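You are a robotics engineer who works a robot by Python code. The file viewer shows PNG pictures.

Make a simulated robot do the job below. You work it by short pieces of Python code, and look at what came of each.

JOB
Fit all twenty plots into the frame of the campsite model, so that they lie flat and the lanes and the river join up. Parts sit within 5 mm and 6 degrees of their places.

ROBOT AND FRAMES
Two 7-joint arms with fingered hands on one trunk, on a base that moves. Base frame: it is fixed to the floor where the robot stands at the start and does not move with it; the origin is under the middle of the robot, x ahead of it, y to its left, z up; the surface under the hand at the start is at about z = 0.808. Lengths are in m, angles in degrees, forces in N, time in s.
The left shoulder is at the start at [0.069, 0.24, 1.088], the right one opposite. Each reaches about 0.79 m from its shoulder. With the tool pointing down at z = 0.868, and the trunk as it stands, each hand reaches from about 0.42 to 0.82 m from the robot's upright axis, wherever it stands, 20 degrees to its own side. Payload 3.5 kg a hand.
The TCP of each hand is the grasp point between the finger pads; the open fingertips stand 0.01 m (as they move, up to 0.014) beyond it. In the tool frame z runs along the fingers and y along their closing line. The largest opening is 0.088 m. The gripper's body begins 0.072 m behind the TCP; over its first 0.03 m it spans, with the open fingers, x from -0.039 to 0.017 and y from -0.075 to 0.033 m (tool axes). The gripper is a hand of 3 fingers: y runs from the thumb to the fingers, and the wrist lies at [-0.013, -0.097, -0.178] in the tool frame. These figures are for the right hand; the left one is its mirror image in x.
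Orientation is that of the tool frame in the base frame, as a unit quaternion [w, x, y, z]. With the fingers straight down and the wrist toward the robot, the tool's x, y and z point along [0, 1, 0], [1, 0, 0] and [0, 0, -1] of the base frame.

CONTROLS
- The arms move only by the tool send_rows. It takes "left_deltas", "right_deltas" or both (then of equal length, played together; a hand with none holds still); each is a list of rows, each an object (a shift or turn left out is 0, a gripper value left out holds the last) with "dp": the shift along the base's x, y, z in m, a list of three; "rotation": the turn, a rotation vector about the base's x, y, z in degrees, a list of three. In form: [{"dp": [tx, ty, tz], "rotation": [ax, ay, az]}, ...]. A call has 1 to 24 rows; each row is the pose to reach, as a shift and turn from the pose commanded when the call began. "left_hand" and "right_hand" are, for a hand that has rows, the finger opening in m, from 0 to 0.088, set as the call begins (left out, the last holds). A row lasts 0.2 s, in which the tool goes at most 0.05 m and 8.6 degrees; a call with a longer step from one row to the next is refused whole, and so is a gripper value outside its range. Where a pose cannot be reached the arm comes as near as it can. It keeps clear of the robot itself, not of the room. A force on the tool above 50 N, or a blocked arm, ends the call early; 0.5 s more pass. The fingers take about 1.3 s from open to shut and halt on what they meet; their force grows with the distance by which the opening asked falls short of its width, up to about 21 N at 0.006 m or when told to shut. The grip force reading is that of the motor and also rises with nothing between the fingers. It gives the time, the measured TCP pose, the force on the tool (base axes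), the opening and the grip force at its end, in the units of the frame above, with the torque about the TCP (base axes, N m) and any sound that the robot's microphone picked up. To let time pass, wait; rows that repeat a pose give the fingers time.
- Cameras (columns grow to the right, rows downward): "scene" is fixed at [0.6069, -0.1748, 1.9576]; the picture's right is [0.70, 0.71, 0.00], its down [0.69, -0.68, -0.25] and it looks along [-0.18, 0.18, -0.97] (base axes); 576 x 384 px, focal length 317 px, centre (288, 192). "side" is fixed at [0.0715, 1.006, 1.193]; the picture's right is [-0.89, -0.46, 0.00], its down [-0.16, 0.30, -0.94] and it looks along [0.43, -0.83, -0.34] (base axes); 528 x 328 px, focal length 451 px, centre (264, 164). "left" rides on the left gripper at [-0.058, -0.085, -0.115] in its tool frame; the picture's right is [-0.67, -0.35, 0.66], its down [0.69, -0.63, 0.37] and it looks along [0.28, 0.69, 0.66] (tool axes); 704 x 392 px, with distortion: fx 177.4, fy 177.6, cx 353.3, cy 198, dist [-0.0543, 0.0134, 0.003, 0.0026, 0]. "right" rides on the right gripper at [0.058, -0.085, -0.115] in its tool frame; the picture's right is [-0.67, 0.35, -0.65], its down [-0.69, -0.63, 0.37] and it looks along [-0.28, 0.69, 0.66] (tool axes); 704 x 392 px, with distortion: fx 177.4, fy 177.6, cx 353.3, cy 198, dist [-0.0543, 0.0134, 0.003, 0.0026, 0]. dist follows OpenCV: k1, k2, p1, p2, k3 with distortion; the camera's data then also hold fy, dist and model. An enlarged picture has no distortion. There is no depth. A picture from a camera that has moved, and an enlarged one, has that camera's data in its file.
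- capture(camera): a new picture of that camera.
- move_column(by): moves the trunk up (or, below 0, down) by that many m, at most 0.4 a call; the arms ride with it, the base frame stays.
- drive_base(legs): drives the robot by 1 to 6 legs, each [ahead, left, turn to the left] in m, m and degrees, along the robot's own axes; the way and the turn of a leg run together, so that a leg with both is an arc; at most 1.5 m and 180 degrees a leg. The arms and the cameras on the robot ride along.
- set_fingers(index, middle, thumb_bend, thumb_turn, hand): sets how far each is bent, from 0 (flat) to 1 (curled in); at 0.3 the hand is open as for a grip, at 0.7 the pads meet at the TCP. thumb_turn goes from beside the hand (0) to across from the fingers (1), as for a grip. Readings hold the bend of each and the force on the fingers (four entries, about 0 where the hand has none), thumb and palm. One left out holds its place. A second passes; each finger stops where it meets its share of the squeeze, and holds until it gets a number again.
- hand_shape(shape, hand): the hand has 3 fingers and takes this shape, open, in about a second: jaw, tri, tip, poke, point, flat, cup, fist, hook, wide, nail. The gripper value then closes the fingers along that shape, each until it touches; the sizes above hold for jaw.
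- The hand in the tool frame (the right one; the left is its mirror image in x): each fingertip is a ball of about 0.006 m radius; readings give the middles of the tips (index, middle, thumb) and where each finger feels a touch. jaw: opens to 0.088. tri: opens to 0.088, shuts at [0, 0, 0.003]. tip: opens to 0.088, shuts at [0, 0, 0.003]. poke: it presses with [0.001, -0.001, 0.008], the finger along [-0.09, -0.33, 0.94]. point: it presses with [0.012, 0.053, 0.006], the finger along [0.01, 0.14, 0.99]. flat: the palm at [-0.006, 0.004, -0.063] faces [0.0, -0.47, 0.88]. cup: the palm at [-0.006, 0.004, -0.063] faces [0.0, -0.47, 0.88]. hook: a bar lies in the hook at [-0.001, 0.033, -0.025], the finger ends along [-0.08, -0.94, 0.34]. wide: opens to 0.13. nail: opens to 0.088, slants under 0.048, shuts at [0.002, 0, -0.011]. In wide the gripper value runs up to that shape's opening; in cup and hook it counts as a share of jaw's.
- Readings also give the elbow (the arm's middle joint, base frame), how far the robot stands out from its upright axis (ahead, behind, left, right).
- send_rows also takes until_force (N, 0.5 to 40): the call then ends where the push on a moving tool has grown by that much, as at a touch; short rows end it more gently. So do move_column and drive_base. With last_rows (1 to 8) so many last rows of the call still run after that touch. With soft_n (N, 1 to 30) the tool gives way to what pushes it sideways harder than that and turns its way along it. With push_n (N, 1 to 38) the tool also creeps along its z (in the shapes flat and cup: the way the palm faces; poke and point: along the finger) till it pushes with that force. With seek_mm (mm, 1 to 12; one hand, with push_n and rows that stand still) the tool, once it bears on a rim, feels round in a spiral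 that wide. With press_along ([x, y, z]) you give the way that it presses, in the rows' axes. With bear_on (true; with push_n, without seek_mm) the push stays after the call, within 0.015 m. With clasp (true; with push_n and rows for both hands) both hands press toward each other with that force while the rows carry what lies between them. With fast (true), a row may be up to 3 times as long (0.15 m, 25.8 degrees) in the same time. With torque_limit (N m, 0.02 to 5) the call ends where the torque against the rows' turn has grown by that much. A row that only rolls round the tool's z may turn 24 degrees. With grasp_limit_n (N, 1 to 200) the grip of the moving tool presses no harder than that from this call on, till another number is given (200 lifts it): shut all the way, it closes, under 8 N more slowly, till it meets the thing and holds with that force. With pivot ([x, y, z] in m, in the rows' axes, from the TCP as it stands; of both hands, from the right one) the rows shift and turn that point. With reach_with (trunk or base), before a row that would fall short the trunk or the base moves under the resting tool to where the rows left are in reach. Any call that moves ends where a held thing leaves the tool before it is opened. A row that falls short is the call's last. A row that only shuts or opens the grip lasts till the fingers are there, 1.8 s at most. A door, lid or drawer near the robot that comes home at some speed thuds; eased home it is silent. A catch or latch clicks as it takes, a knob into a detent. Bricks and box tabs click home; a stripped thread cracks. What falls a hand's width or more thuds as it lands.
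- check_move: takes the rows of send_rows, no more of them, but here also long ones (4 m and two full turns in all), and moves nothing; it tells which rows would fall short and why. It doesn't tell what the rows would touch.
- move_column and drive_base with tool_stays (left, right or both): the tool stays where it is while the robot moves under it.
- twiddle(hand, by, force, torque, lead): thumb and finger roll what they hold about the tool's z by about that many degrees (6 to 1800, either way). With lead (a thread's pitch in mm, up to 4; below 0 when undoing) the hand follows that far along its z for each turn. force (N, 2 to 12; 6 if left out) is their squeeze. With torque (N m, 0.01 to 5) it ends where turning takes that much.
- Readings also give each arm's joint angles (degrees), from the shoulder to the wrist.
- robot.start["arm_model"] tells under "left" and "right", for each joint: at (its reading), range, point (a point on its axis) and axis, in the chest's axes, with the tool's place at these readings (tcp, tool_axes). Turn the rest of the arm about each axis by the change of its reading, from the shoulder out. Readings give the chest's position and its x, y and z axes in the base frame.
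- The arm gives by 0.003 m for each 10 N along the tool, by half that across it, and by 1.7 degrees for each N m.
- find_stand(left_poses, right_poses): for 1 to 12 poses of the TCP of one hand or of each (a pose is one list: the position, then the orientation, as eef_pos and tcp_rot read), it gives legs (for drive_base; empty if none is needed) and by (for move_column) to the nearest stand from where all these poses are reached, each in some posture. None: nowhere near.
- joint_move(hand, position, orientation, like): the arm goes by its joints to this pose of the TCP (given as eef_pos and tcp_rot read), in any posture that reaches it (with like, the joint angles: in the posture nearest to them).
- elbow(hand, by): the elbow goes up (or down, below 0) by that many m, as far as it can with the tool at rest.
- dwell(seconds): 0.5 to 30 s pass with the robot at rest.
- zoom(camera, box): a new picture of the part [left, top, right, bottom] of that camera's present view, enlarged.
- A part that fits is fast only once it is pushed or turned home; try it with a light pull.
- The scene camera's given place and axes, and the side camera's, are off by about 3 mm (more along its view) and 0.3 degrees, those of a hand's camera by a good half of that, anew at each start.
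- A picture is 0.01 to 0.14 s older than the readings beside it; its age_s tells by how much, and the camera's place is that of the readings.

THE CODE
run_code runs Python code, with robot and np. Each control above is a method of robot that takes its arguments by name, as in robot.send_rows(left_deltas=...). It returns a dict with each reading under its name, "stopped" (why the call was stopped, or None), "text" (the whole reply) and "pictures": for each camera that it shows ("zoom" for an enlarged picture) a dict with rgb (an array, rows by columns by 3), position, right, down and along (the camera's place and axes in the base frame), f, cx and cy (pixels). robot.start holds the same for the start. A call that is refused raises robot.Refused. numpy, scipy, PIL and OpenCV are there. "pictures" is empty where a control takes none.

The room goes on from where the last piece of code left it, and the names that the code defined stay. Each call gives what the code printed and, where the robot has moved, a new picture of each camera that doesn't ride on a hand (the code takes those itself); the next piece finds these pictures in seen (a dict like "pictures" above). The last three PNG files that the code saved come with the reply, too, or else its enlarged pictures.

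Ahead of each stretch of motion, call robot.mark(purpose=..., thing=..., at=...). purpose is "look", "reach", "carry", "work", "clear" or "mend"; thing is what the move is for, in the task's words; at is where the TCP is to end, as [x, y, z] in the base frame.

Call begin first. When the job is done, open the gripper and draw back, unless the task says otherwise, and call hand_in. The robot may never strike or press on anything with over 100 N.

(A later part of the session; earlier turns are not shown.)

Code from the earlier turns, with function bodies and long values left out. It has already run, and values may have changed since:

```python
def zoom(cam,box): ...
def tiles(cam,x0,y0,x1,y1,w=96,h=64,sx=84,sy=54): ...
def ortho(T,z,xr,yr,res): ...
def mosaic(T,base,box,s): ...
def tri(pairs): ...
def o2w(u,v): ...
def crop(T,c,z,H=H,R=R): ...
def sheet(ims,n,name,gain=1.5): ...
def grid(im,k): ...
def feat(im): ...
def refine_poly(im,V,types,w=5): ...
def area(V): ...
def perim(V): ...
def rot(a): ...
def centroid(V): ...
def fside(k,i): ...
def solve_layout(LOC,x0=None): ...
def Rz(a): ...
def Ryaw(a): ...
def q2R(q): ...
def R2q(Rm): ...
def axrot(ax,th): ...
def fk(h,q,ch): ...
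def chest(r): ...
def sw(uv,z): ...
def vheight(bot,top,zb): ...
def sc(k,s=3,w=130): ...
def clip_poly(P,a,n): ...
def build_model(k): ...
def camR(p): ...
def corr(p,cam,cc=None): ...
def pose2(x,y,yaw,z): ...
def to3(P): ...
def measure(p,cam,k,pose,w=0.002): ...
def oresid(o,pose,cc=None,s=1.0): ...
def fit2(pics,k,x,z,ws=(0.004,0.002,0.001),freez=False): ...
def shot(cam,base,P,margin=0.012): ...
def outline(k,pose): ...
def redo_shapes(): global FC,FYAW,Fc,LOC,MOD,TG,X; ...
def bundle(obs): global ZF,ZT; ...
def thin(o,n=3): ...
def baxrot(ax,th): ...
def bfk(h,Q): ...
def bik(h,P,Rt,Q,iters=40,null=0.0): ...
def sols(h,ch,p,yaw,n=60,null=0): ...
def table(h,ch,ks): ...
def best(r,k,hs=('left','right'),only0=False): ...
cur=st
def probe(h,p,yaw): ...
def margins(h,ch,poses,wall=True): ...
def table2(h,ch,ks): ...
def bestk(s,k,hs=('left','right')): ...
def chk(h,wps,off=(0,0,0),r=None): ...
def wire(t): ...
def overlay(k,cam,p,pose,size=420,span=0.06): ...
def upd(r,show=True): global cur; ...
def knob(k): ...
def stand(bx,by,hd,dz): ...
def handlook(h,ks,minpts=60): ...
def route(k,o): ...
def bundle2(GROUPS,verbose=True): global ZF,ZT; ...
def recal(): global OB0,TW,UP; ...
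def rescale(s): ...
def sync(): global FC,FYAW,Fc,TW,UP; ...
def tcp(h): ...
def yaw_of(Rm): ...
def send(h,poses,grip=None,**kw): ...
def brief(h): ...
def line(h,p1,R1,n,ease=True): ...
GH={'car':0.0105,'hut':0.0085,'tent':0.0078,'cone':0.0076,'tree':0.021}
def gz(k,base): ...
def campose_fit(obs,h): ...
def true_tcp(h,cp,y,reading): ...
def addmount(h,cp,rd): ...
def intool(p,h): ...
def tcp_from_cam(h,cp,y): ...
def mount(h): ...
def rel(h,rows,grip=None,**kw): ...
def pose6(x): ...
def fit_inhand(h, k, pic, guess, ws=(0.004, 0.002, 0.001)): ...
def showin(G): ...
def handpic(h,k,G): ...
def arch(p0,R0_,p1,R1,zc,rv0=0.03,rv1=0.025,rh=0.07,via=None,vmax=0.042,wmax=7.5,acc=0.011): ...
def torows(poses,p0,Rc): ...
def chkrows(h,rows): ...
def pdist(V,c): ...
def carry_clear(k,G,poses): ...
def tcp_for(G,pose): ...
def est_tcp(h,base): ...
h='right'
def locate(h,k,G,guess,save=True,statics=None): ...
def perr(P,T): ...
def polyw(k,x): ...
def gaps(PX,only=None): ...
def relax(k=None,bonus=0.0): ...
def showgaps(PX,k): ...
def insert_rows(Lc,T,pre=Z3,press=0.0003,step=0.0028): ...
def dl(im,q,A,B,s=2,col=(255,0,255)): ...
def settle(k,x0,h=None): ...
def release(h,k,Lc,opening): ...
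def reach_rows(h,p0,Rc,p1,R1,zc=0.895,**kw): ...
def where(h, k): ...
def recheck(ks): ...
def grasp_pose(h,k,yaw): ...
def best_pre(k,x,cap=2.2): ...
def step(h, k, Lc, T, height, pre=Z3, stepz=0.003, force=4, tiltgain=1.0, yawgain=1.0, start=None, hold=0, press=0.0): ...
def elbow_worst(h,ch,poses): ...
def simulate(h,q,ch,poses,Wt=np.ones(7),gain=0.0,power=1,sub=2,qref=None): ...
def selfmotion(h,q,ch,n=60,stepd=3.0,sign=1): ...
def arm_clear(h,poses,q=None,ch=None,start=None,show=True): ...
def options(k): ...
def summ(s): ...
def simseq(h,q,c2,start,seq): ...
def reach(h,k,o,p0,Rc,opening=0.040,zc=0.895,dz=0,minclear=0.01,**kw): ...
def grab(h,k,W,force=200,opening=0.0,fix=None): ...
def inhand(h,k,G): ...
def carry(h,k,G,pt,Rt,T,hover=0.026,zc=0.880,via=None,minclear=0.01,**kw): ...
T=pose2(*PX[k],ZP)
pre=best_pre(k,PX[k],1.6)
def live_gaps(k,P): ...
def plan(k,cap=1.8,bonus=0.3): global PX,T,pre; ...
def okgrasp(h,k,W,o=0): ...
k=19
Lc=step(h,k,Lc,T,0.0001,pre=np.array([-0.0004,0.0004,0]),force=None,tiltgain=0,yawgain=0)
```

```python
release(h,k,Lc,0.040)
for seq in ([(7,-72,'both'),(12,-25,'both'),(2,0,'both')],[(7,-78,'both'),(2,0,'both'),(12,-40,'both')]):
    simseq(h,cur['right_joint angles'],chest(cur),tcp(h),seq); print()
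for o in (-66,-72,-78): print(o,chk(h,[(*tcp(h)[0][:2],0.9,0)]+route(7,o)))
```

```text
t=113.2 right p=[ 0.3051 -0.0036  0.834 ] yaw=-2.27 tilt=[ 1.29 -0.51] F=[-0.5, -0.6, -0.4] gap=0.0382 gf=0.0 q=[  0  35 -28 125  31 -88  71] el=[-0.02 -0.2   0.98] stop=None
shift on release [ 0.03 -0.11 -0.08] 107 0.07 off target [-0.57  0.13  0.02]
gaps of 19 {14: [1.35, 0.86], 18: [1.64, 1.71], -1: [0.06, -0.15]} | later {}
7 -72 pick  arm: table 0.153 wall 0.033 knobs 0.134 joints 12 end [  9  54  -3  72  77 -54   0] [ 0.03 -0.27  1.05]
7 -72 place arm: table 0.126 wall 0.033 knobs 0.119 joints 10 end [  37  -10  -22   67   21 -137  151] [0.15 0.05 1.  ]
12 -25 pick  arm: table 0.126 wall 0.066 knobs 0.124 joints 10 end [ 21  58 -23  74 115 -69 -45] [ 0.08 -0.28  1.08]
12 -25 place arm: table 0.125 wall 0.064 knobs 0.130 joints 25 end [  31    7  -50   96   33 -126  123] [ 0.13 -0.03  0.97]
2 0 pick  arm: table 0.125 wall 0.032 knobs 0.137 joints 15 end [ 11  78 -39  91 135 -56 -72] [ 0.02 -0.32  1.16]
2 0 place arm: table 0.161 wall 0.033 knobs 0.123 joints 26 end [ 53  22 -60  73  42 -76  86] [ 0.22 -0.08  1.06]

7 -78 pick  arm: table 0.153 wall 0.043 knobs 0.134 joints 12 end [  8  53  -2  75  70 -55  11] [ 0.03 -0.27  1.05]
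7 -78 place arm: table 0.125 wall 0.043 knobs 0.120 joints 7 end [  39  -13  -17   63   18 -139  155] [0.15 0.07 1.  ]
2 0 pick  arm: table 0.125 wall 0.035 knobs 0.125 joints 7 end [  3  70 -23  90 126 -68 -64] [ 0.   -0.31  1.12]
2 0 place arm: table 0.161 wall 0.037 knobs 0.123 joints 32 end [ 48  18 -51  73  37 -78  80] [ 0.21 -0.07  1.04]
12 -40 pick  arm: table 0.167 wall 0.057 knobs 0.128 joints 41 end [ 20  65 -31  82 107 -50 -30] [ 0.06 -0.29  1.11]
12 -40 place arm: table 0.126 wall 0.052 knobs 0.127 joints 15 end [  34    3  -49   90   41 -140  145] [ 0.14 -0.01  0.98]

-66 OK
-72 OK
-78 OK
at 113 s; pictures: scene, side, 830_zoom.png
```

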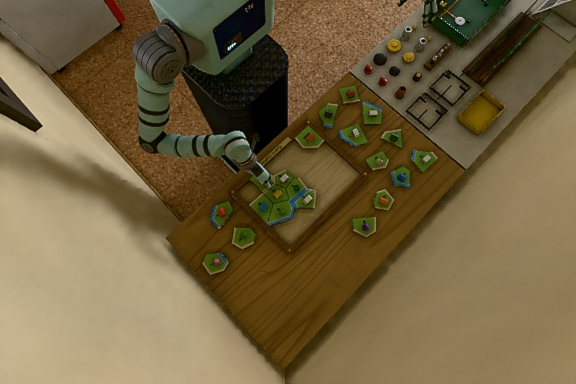

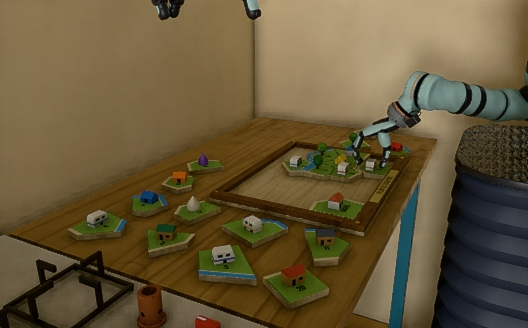

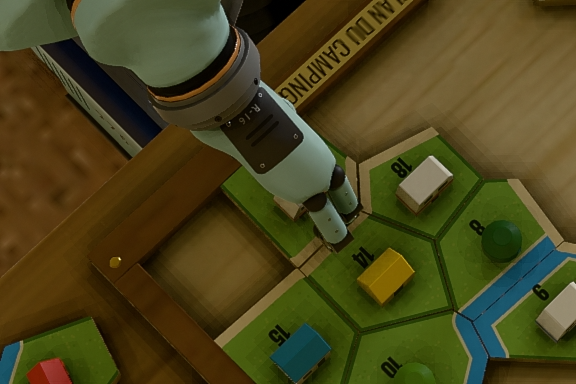

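```python
GH['cone']=0.0072
k=7; W=reach(h,k,-72,Lc['pt'],Lc['Rt'],opening=0.044); print(cur['stands out'],okgrasp(h,k,W))
```

```text
arm: table 0.153 wall 0.033 knobs 0.134 joints 12 end [  9  54  -3  72  77 -54   0] [ 0.03 -0.27  1.05]
t=116.7 right p=[ 0.4014 -0.3288  0.8227] yaw=0.16 tilt=[0.41 0.08] F=[0.5, 0.6, 1.0] gap=0.0427 gf=0.0 q=[  9  54  -2  72  77 -55   1] el=[ 0.03 -0.27  1.05] stop=None
seen [(7, 109), (12, 175)] knob foot in tool [-0.2 -0.7  9.8] yaw diff -72.27
tcp off plan [-0.72 -1.84 -0.39]
[0.514, 0.259, 0.604, 0.602] True
at 117 s; pictures: scene, side, b.png
```

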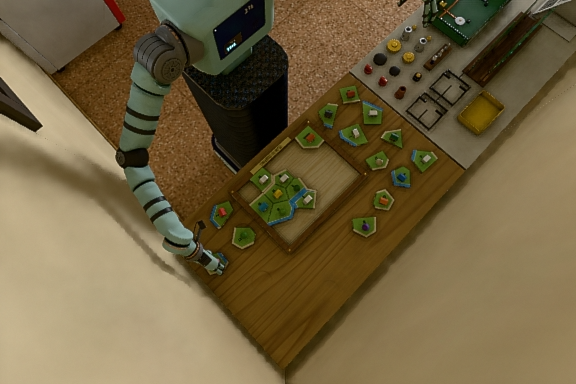

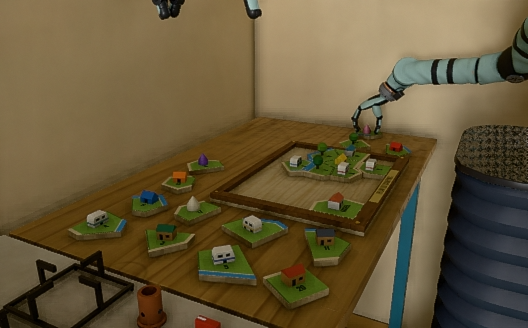

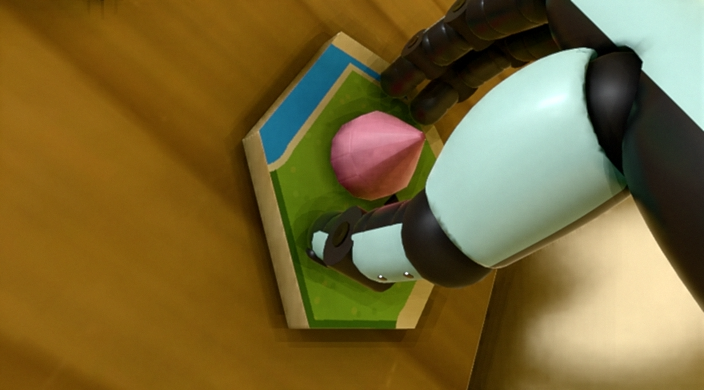

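```python
recheck([19,8,9]); plan(k,2.0); G,pt,Rt=grab(h,k,W,force=6)
if cur[h+'_finger forces'][4]>2: Lc=carry(h,k,G,pt,Rt,(T[0],T[1]+pre*1.5),hover=0.024)
```

```text
19 moved [-0.02  0.02  0.08] 220 0.06  off nominal [-0.25 -0.05  0.43]
8 moved [ 0. -0.  0.] 193 0.04  off nominal [ 0.35 -0.09  0.58]
9 moved [-0.01  0.    0.01] 185 0.06  off nominal [-0.07 -0.49  0.51]
gaps of 7 {9: [0.65, 0.71], 8: [0.43, 0.78]} | later {2: [0.62, 0.56], 6: [0.89, 1.0], 13: [0.58, 0.63], 12: [1.04, 0.81]}
pre [0.   1.75 0.  ] clearance 2.13
t=117.8 right p=[ 0.4016 -0.3281  0.8225] yaw=0.16 tilt=[ 0.41 -0.08] F=[0.5, -0.4, 3.3] gap=0.0157 gf=2.3 q=[  9  54  -2  73  77 -55   1] el=[ 0.03 -0.27  1.05] stop=None
[[0.0044, 0.0144, 0.0044], [-0.0097, 0.0147, 0.0042], [0.0004, -0.0178, 0.0027]] [[0.0076, 0.0135, 0.0077], [-0.0069, 0.0109, 0.0038], [0.0001, -0.0132, 0.0033]] [4.0, 1.0, 0.1, 0.0, 2.1, 0.0]
in hand: t [-5.96 -2.58  9.77] rot [-0.45  0.18 72.27]
in hand: t [-6.41 -3.06 10.58] rot [-0.69  0.13 72.37]
117 0.023
17 rows, clearance (np.float64(0.0089), 8) OK
arm: table 0.122 wall 0.030 knobs 0.116 joints 9 end [  37  -11  -21   67   18 -135  149] [0.14 0.06 0.99]
t=121.8 right p=[0.4289 0.1319 0.8532] yaw=-71.47 tilt=[ 0.15 -0.21] F=[0.0, 0.3, -0.4] gap=0.0184 gf=5.9 q=[  40   -6  -26   71   35 -147  159] el=[0.16 0.04 1.  ] stop=None
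pts hand 126 0.02 [('scene', 103, np.float64(0.05)), ('side', 151, np.float64(0.05))] static [9, 19] tcp-read [ 0.1  0.7 -1.9]
in hand: t [-6.97 -3.42 10.5 ] rot [ 0.66  0.33 73.46]
off by mm [ 0.57  1.53 21.8 ] deg [ 0.93 -0.43  1.63]
tcp off plan [ 1.25  1.47 -2.29] [[4.7, 14.5, 3.6], [-8.0, 13.9, 3.1], [0.6, -16.8, 2.6]] [4.4, 1.5, 0.1, 0.0, 5.4, 0.1]
at 122 s; pictures: scene, side, b.png, a.png
```

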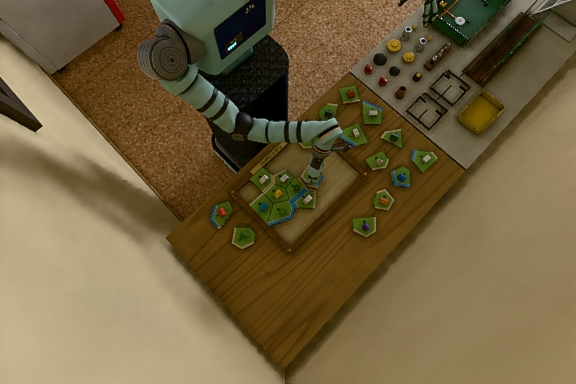

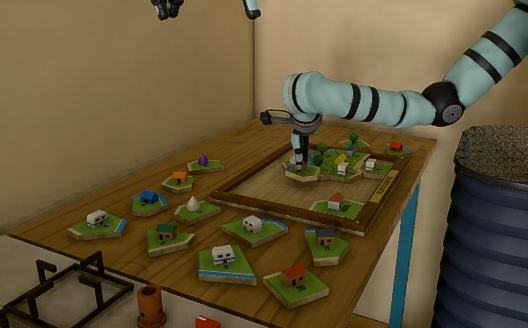

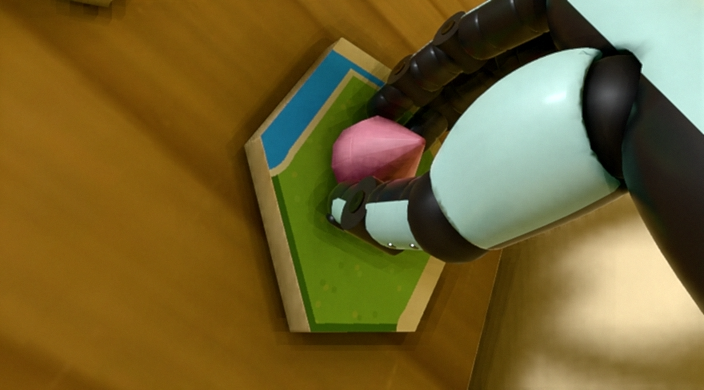

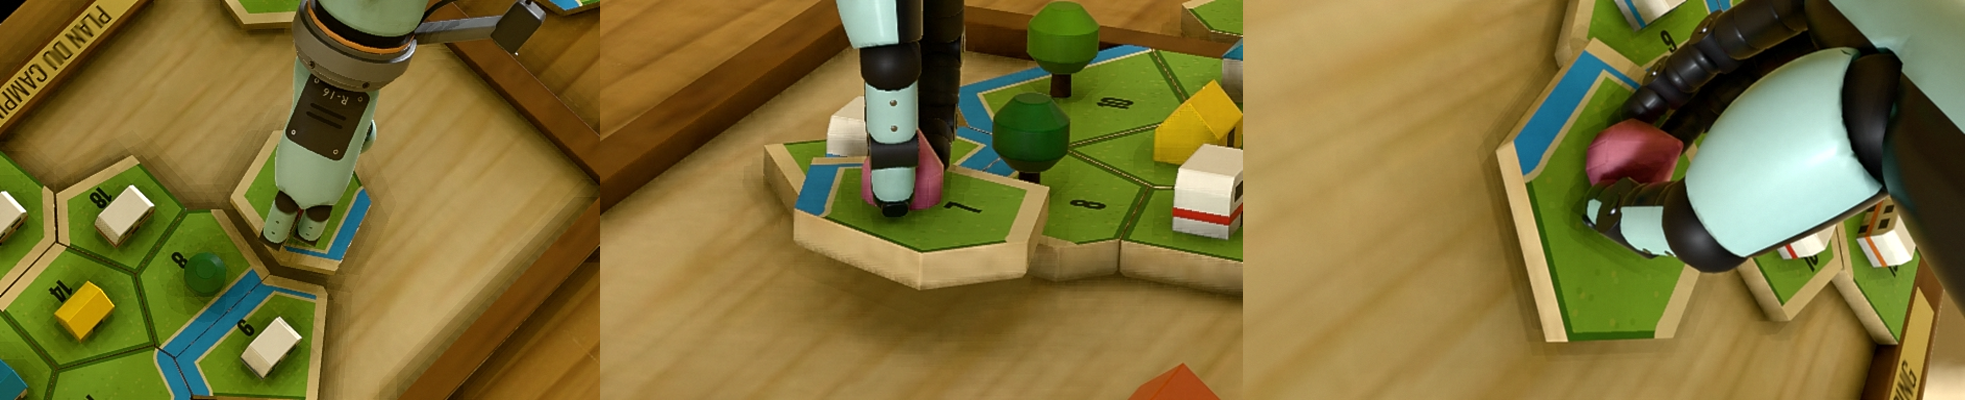

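```python
Lc=step(h,k,Lc,T,0.0,pre=np.array([0,0.0004,0]),start=np.array([0,0.004,0]),stepz=0.0035); print(cur[h+'_finger forces']); recheck([8,9]); live_gaps(k,Lc['P'])
```

```text
t=123.7 right p=[0.4302 0.128  0.8326] yaw=-73.45 tilt=[-0.84  0.22] F=[0.4, 0.2, 0.1] gap=0.0184 gf=6.0 q=[  43   -2  -34   66   46 -147  168] el=[0.18 0.02 1.01] stop=None
pts hand 126 0.03 [('scene', 106, np.float64(0.06)), ('side', 152, np.float64(0.05))] static [9, 19] tcp-read [-0.6  0.5 -0.3]
in hand: t [-7.   -3.41 10.58] rot [ 0.72  0.26 73.55]
off by mm [-0.85  0.67  2.02] deg [-0.19 -0.01 -0.33]
asked [ -0.52  -3.8  -21.84] [-0.93  0.43 -1.63] tcp error [-0.82  0.27  2.09] [-0.19  0.07 -0.42] [[4.7, 14.5, 3.6], [-8.0, 13.9, 3.1], [0.6, -16.8, 2.6]]
[4.3, 1.6, 0.1, 0.1, 5.5, 0.0]
8 moved [-0.  0. -0.] 193 0.05  off nominal [ 0.34 -0.09  0.58]
9 moved [ 0.01  0.01 -0.01] 185 0.06  off nominal [-0.06 -0.48  0.49]
gaps of 7 {9: [1.5, 1.74], 8: [0.79, 1.42]} | later {}
at 124 s; pictures: scene, side, a.png
```

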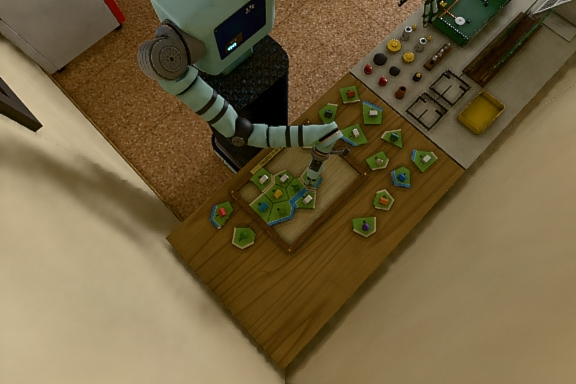

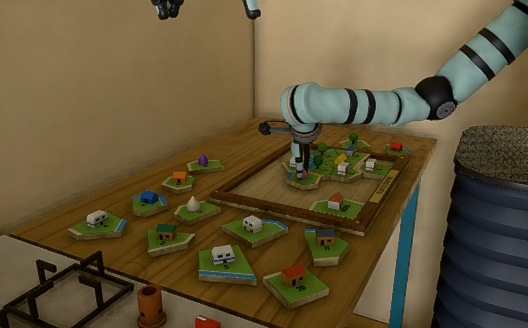

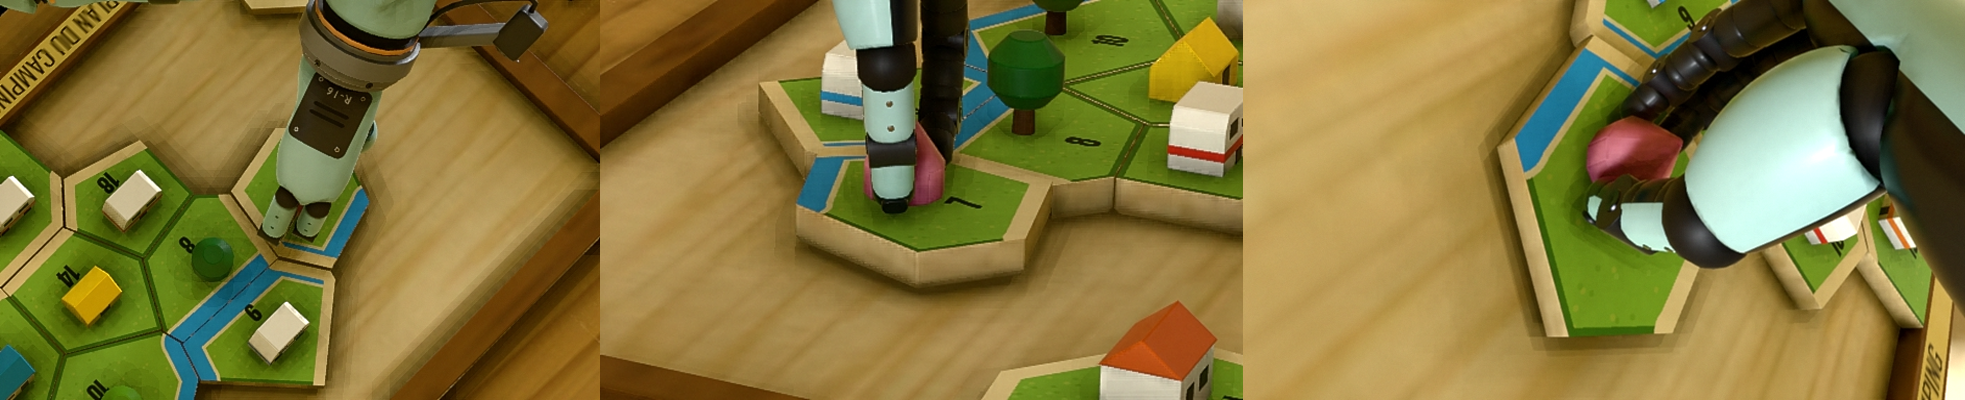

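```python
Lc=step(h,k,Lc,T,0.0,force=None,tiltgain=0,stepz=0.0015); print(cur[h+'_finger forces']); live_gaps(k,Lc['P'])
```

```text
t=124.2 right p=[0.4308 0.1291 0.8313] yaw=-72.86 tilt=[-0.97  0.32] F=[0.5, -0.9, -0.1] gap=0.0184 gf=5.7 q=[  43   -2  -35   66   46 -146  168] el=[0.18 0.02 1.01] stop=None
pts hand 126 0.03 [('scene', 107, np.float64(0.05)), ('side', 156, np.float64(0.03))] static [9, 19] tcp-read [-1.  -0.2 -1.2]
in hand: t [-7.06 -3.41 10.55] rot [ 0.84  0.46 73.37]
off by mm [0.04 0.52 0.12] deg [-0.07  0.09  0.08]
asked [ 0.86 -0.62 -2.02] [0.   0.   0.33] tcp error [0.11 0.59 0.1 ] [-0.08  0.02  0.26] [[4.7, 14.5, 3.6], [-8.0, 13.9, 3.1], [0.6, -16.8, 2.6]]
[4.4, 1.5, 0.0, 0.1, 5.5, 0.1]
gaps of 7 {9: [1.1, 1.11], 8: [0.96, 1.25]} | later {}
at 124 s; pictures: scene, side, a.png
```

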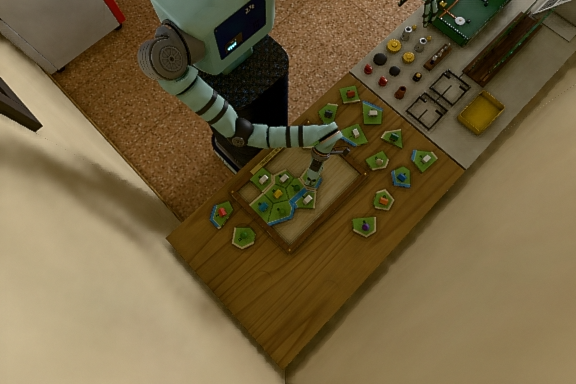

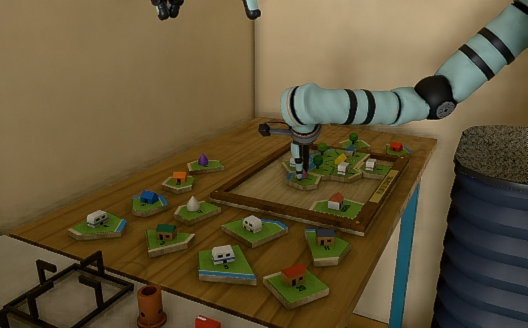

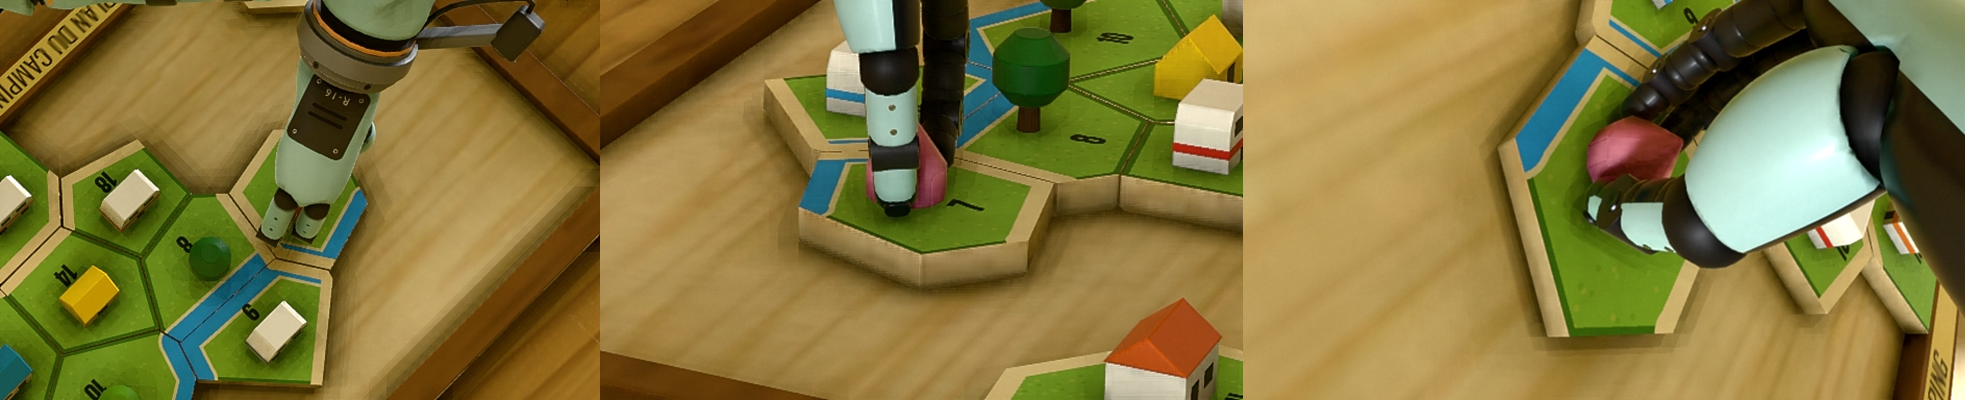

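```python
Lc=step(h,k,Lc,T,0.0001,pre=np.array([0,-0.0002,0]),force=None,tiltgain=0,yawgain=0); live_gaps(k,Lc['P'])
release(h,k,Lc,0.042)
for seq in ([(12,-25,'both'),(2,0,'both')],[(12,-40,'both'),(2,0,'both')],[(2,0,'both'),(12,-30,'both')]):
    simseq(h,cur['right_joint angles'],chest(cur),tcp(h),seq); print()
```

```text
t=124.9 right p=[0.4306 0.1275 0.8308] yaw=-72.86 tilt=[-0.86  0.33] F=[-0.4, 0.6, 0.8] gap=0.0176 gf=4.6 q=[  43   -1  -35   66   46 -146  168] el=[0.17 0.02 1.01] stop=None
pts hand 124 0.03 [('scene', 107, np.float64(0.05)), ('side', 155, np.float64(0.05))] static [9, 19] tcp-read [-0.6 -0.2 -0.7]
in hand: t [-7.03 -3.52 10.42] rot [ 0.84  0.38 73.52]
off by mm [ 0.35 -0.33  0.06] deg [-0.05  0.04  0.19]
asked [-0.04 -0.72 -0.02] [ 0. -0. -0.] tcp error [ 0.36 -0.27 -0.18] [ 0.06  0.01 -0.04] [[4.7, 14.5, 3.6], [-8.7, 14.8, 3.0], [-0.1, -17.3, 3.1]]
gaps of 7 {9: [0.27, 0.21], 8: [0.23, 0.42]} | later {}
t=126.4 right p=[0.4307 0.1272 0.8304] yaw=-72.86 tilt=[-0.86  0.33] F=[0.2, -0.2, 0.0] gap=0.0428 gf=0.1 q=[  43   -1  -35   66   46 -146  168] el=[0.17 0.02 1.01] stop=None
shift on release [-0.01  0.09  0.08] 100 0.05 off target [ 0.34 -0.24  0.27]
gaps of 7 {9: [0.39, 0.29], 8: [0.36, 0.48]} | later {}
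12 -25 pick  arm: table 0.133 wall 0.052 knobs 0.129 joints 3 end [ 28  67 -42  74 127 -57 -52] [ 0.09 -0.29  1.12]
12 -25 place arm: table 0.141 wall 0.052 knobs 0.129 joints 24 end [  41   15  -61   97   49 -128  139] [ 0.18 -0.06  1.  ]
2 0 pick  arm: table 0.142 wall 0.036 knobs 0.136 joints 13 end [ 29  85 -67  92 150 -46 -86] [ 0.06 -0.32  1.2 ]
2 0 place arm: table 0.159 wall 0.036 knobs 0.108 joints 13 end [ 63  26 -76  74  49 -70  96] [ 0.25 -0.09  1.1 ]

12 -40 pick  arm: table 0.133 wall 0.049 knobs 0.129 joints 3 end [ 25  71 -43  82 114 -43 -34] [ 0.08 -0.3   1.13]
12 -40 place arm: table 0.131 wall 0.047 knobs 0.125 joints 10 end [  40    8  -57   91   54 -143  156] [ 0.17 -0.03  0.99]
2 0 pick  arm: table 0.131 wall 0.036 knobs 0.132 joints 10 end [ 32  86 -70  92 152 -45 -88] [ 0.06 -0.32  1.2 ]
2 0 place arm: table 0.159 wall 0.037 knobs 0.108 joints 11 end [ 64  27 -79  74  50 -69  97] [ 0.25 -0.09  1.11]

2 0 pick  arm: table 0.128 wall 0.033 knobs 0.129 joints 2 end [ 18  82 -51  91 142 -51 -78] [ 0.04 -0.32  1.17]
2 0 place arm: table 0.159 wall 0.033 knobs 0.108 joints 20 end [ 56  24 -66  74  45 -74  90] [ 0.24 -0.08  1.07]
12 -30 pick  arm: table 0.165 wall 0.054 knobs 0.115 joints 33 end [ 33  72 -54  77 130 -46 -52] [ 0.1  -0.3   1.15]
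12 -30 place arm: table 0.167 wall 0.050 knobs 0.127 joints 16 end [  49   17  -68   95   59 -131  153] [ 0.21 -0.06  1.03]
at 126 s; pictures: scene, side, a.png
```

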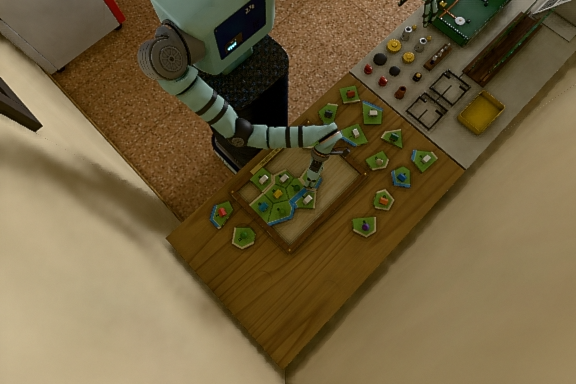

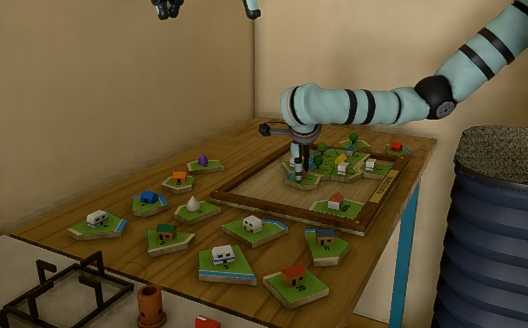

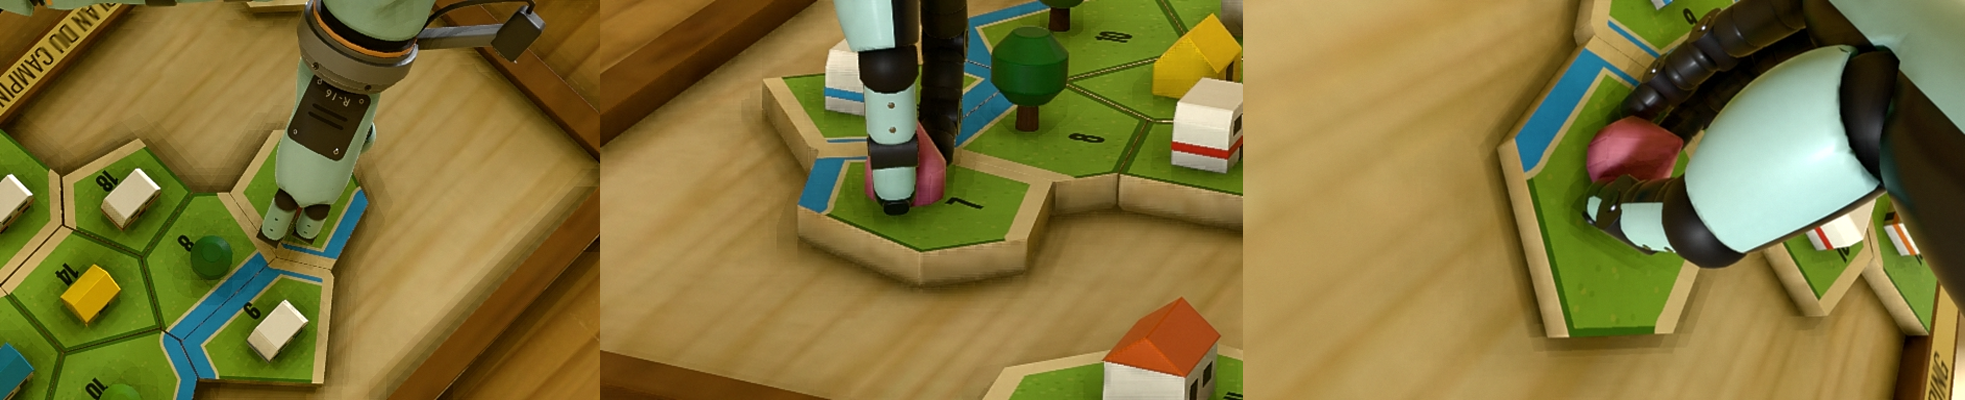

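```python
GH['cone']=0.0078
k=12; W=reach(h,k,-25,Lc['pt'],Lc['Rt'],opening=None)
if W and okgrasp(h,k,W):
    recheck([7]); plan(k,1.8); G,pt,Rt=grab(h,k,W,force=6)
    if cur[h+'_finger forces'][4]>1.5: Lc=carry(h,k,G,pt,Rt,(T[0],T[1]+pre),hover=0.026)
```

```text
arm: table 0.133 wall 0.052 knobs 0.128 joints 3 end [ 28  67 -42  74 127 -57 -52] [ 0.09 -0.29  1.12]
t=132.2 right p=[ 0.4042 -0.1958  0.8358] yaw=55.20 tilt=[-0.29  0.21] F=[0.9, -0.2, -0.1] gap=0.0422 gf=0.0 q=[ 27  66 -39  74 124 -59 -50] el=[ 0.09 -0.29  1.12] stop=None
seen [(12, 146), (15, 219), (10, 187)] knob foot in tool [ 0.4 -1.5 23.2] yaw diff -25.08
tcp off plan [ 2.18 -1.27 -0.77]
7 moved [ 0.04 -0.07 -0.06] 181 0.06  off nominal [ 0.64 -0.54  0.57]
gaps of 12 {0: [0.48, 0.41], 7: [1.72, 1.36]} | later {6: [0.68, 0.77], 11: [0.78, 0.93], 13: [0.65, 0.83], 16: [0.87, 0.88]}
pre [ 0.25 -0.5   0.  ] clearance 0.83
t=133.8 right p=[ 0.4042 -0.1958  0.8358] yaw=55.20 tilt=[-0.29  0.21] F=[0.1, 0.4, -0.3] gap=0.0169 gf=6.4 q=[ 27  66 -39  74 124 -59 -50] el=[ 0.09 -0.29  1.12] stop=None
[[0.0051, 0.0136, 0.0037], [-0.0085, 0.0128, 0.0037], [0.0006, -0.018, 0.0028]] [[0.0036, 0.0101, 0.0036], [-0.0066, 0.0099, 0.0038], [-0.0004, -0.0142, 0.0027]] [4.6, 2.2, 0.0, 0.0, 6.2, 0.0]
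in hand: t [-2.13 -6.98 23.27] rot [-0.32 -0.33 25.08]
in hand: t [-2.61 -7.49 23.26] rot [-1.02 -0.1  27.14]
146 0.029
17 rows, clearance (np.float64(0.0138), 10) OK
arm: table 0.137 wall 0.052 knobs 0.127 joints 24 end [  40   13  -59   96   47 -128  139] [ 0.17 -0.05  1.  ]
t=137.5 right p=[0.3683 0.185  0.8713] yaw=-27.07 tilt=[ 0.57 -0.05] F=[0.1, 0.8, -1.6] gap=0.0168 gf=6.0 q=[  40   12  -55  100   51 -137  140] el=[ 0.17 -0.05  0.99] stop=None
pts hand 148 0.04 [('scene', 126, np.float64(0.06)), ('side', 175, np.float64(0.05))] static [0, 18] tcp-read [-0.5  0.6 -1.1]
in hand: t [-1.89 -8.2  23.71] rot [ 0.48  0.48 25.51]
off by mm [-1.65  1.06 26.7 ] deg [ 1.23  0.29 -1.55]
tcp off plan [-1.32  0.24  1.13] [[5.1, 13.6, 3.7], [-9.4, 12.3, 2.5], [0.4, -18.7, 2.9]] [4.3, 1.9, 0.0, 0.0, 5.8, 0.0]
at 138 s; pictures: scene, side, b.png, a.png
```

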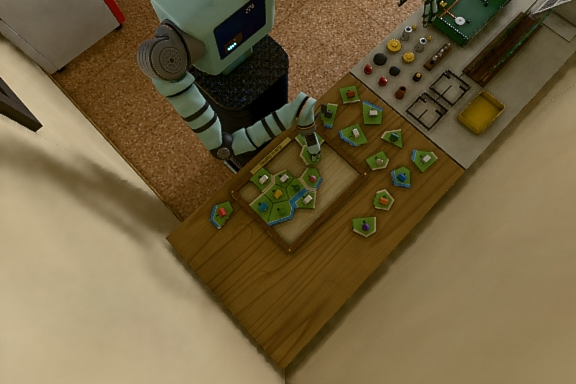

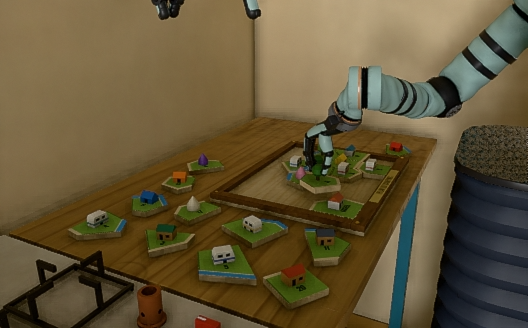

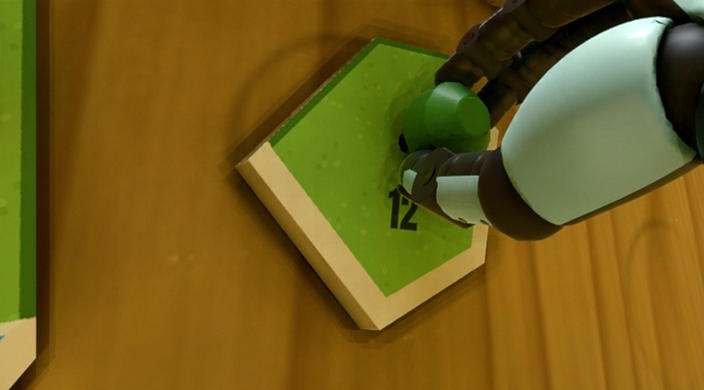

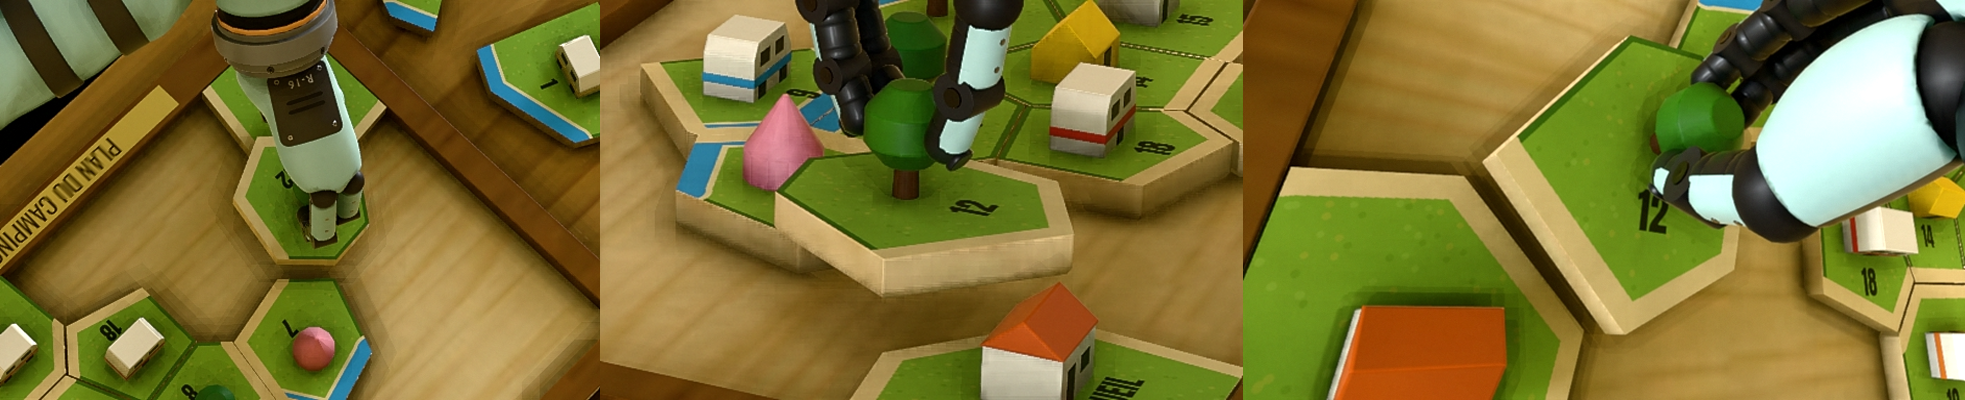

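```python
Lc=step(h,k,Lc,T,0.0142,pre=pre,start=pre,force=None,stepz=0.003); print(cur[h+'_finger forces']); live_gaps(k,Lc['P'])
```

```text
t=139.4 right p=[0.3694 0.1857 0.8576] yaw=-25.73 tilt=[-0.33 -0.34] F=[-0.3, -1.5, -0.7] gap=0.016 gf=5.8 q=[  40   13  -58   98   49 -133  138] el=[ 0.17 -0.05  1.  ] stop=None
pts hand 148 0.03 [('scene', 122, np.float64(0.05)), ('side', 176, np.float64(0.06))] static [18] tcp-read [-0.5  0.5  0.3]
in hand: t [-2.47 -7.9  23.89] rot [ 0.4   0.41 26.17]
off by mm [-0.09  0.48 14.3 ] deg [ 0.1  -0.02  0.57]
asked [  1.58  -0.34 -12.41] [-1.23 -0.29  1.55] tcp error [-0.35  1.55  0.27] [ 0.19  0.03 -0.08] [[5.1, 13.6, 3.7], [-10.4, 12.1, 2.6], [-0.1, -17.7, 2.8]]
[4.6, 1.8, 0.0, 0.0, 6.4, 0.1]
gaps of 12 {0: [-0.23, 0.29], 7: [1.97, 1.95]} | later {}
at 139 s; pictures: scene, side, a.png
```

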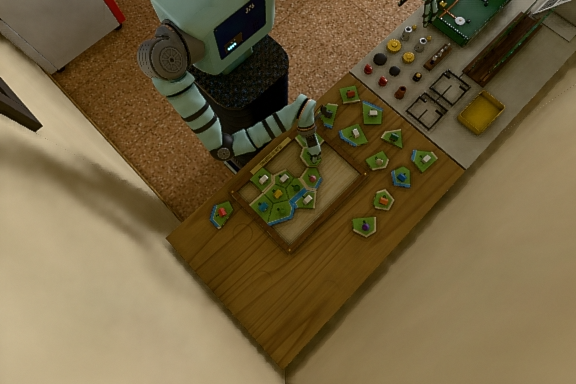

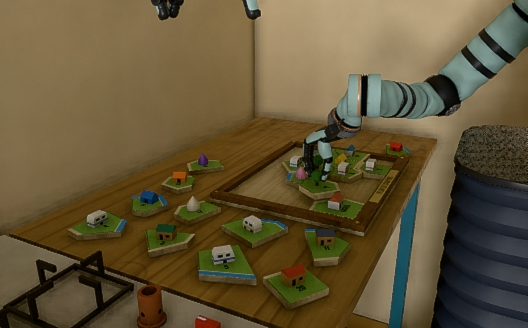

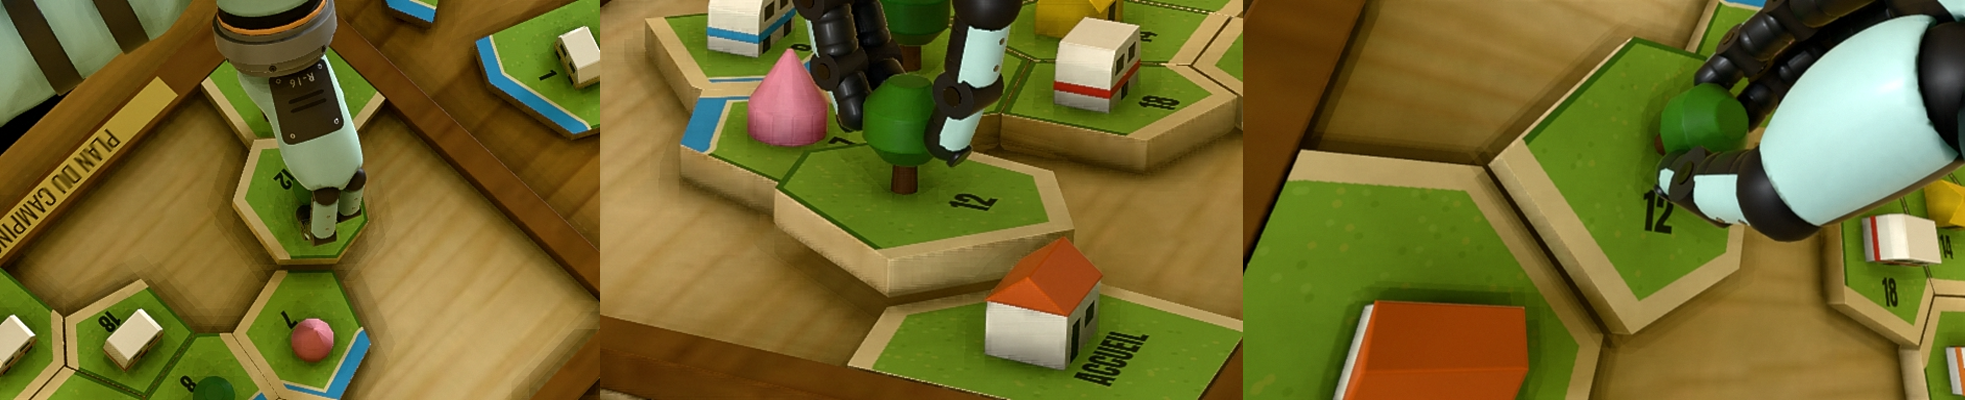

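```python
Lc=step(h,k,Lc,T,0.0,pre=np.array([0.0001,-0.0001,0]),start=np.array([0.0004,-0.0006,0]),stepz=0.0025,tiltgain=0); print(cur[h+'_finger forces']); recheck([7]); live_gaps(k,Lc['P'])
```

```text
t=140.9 right p=[0.3703 0.1843 0.8442] yaw=-26.24 tilt=[-0.49 -0.3 ] F=[-0.1, 0.7, 0.6] gap=0.016 gf=5.6 q=[  40   14  -59   96   47 -129  138] el=[ 0.17 -0.05  1.  ] stop=None
pts hand 145 0.04 [('scene', 122, np.float64(0.04)), ('side', 154, np.float64(0.04))] static [18] tcp-read [-0.5  0.7 -0.9]
in hand: t [-2.92 -7.72 23.66] rot [ 0.35  0.37 29.12]
off by mm [ 0.44 -1.69  0.07] deg [-0.09  0.04  3.03]
asked [  0.18  -0.66 -14.3 ] [-0.    0.   -0.57] tcp error [ 0.41 -1.05 -0.17] [-0.12  0.07  0.07] [[5.1, 13.6, 3.7], [-9.4, 13.3, 3.2], [-0.1, -17.7, 2.8]]
[4.5, 1.9, 0.0, 0.1, 6.1, 0.0]
7 moved [ 0.21 -0.2   0.09] 181 0.05  off nominal [ 0.86 -0.74  0.65]
gaps of 12 {0: [0.29, 3.28], 7: [-0.29, 1.14]} | later {}
at 141 s; pictures: scene, side, a.png
```

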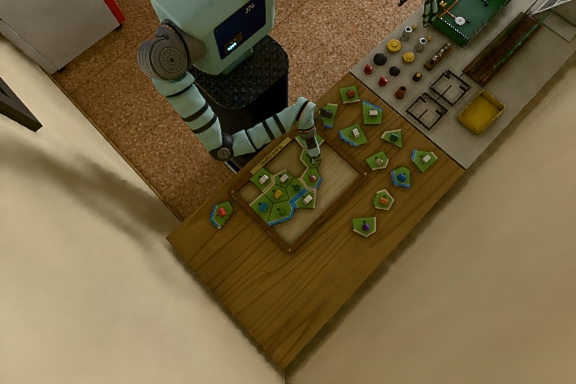

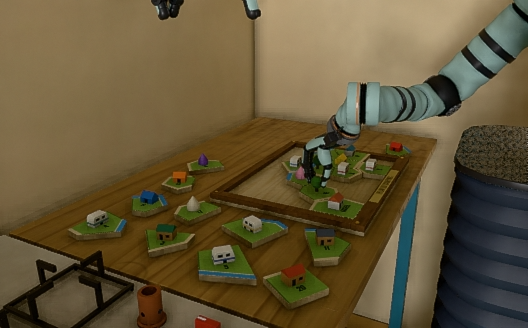

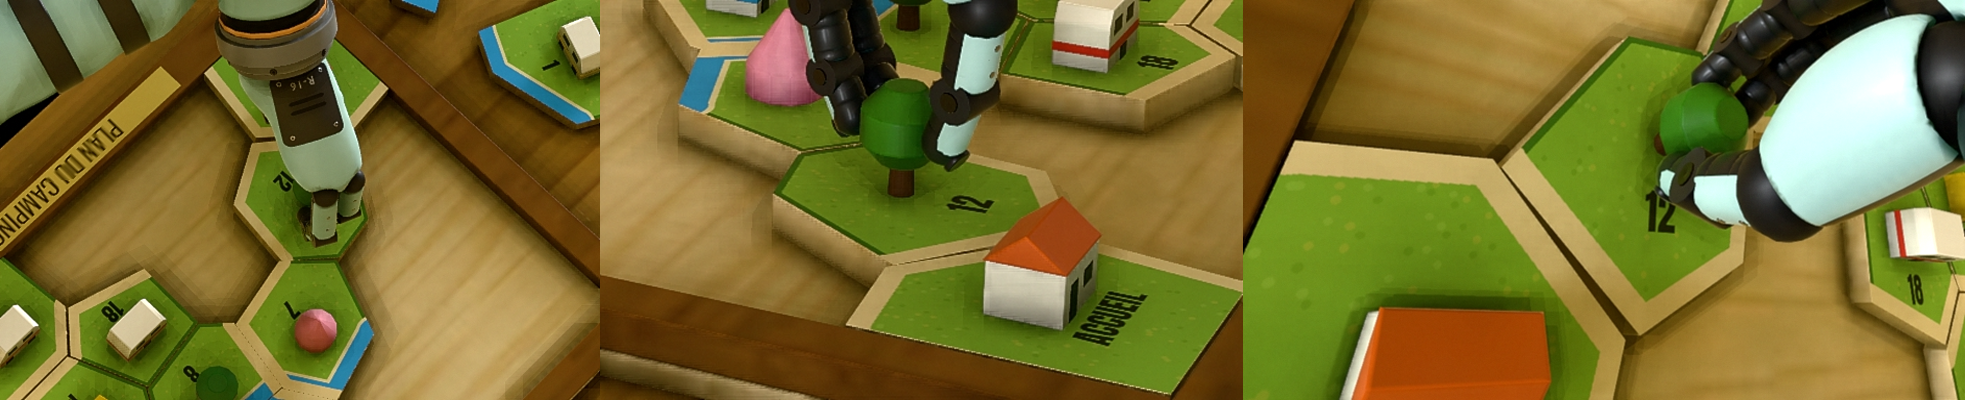

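```python
recheck([8,9]); plan(k)
Lc=step(h,k,Lc,T,0.0003,force=None,tiltgain=0); print(cur[h+'_finger forces']); live_gaps(k,Lc['P'])
```

```text
8 moved [ 0.  0. -0.] 193 0.05  off nominal [ 0.35 -0.09  0.58]
9 moved [-0.   -0.01  0.01] 185 0.06  off nominal [-0.06 -0.48  0.5 ]
gaps of 12 {0: [0.47, 0.42], 7: [2.04, 1.63]} | later {6: [0.68, 0.76], 11: [0.76, 0.92], 13: [0.63, 0.82], 16: [0.87, 0.87]}
pre [ 0.5  -0.25  0.  ] clearance 0.96
t=141.7 right p=[0.3692 0.1866 0.8447] yaw=-29.23 tilt=[-0.22 -0.53] F=[0.4, -0.3, 0.5] gap=0.016 gf=5.7 q=[  40   12  -58   95   48 -132  141] el=[ 0.17 -0.05  1.  ] stop=None
pts hand 144 0.04 [('scene', 128, np.float64(0.06)), ('side', 154, np.float64(0.04))] static [18] tcp-read [-0.2  0.3 -1.1]
in hand: t [-2.67 -7.74 23.91] rot [ 0.5   0.42 28.75]
off by mm [0.1  0.45 0.4 ] deg [ 0.26 -0.19 -0.24]
asked [-0.47  1.28  0.23] [ 0.   -0.   -3.02] tcp error [-0.11  0.16  0.38] [ 0.19 -0.24  0.12] [[5.1, 13.6, 3.7], [-9.4, 13.3, 3.2], [-0.1, -17.7, 2.8]]
[4.4, 1.8, 0.0, 0.1, 6.0, 0.0]
gaps of 12 {0: [0.37, 0.07], 7: [2.35, 1.8]} | later {}
at 142 s; pictures: scene, side, a.png
```

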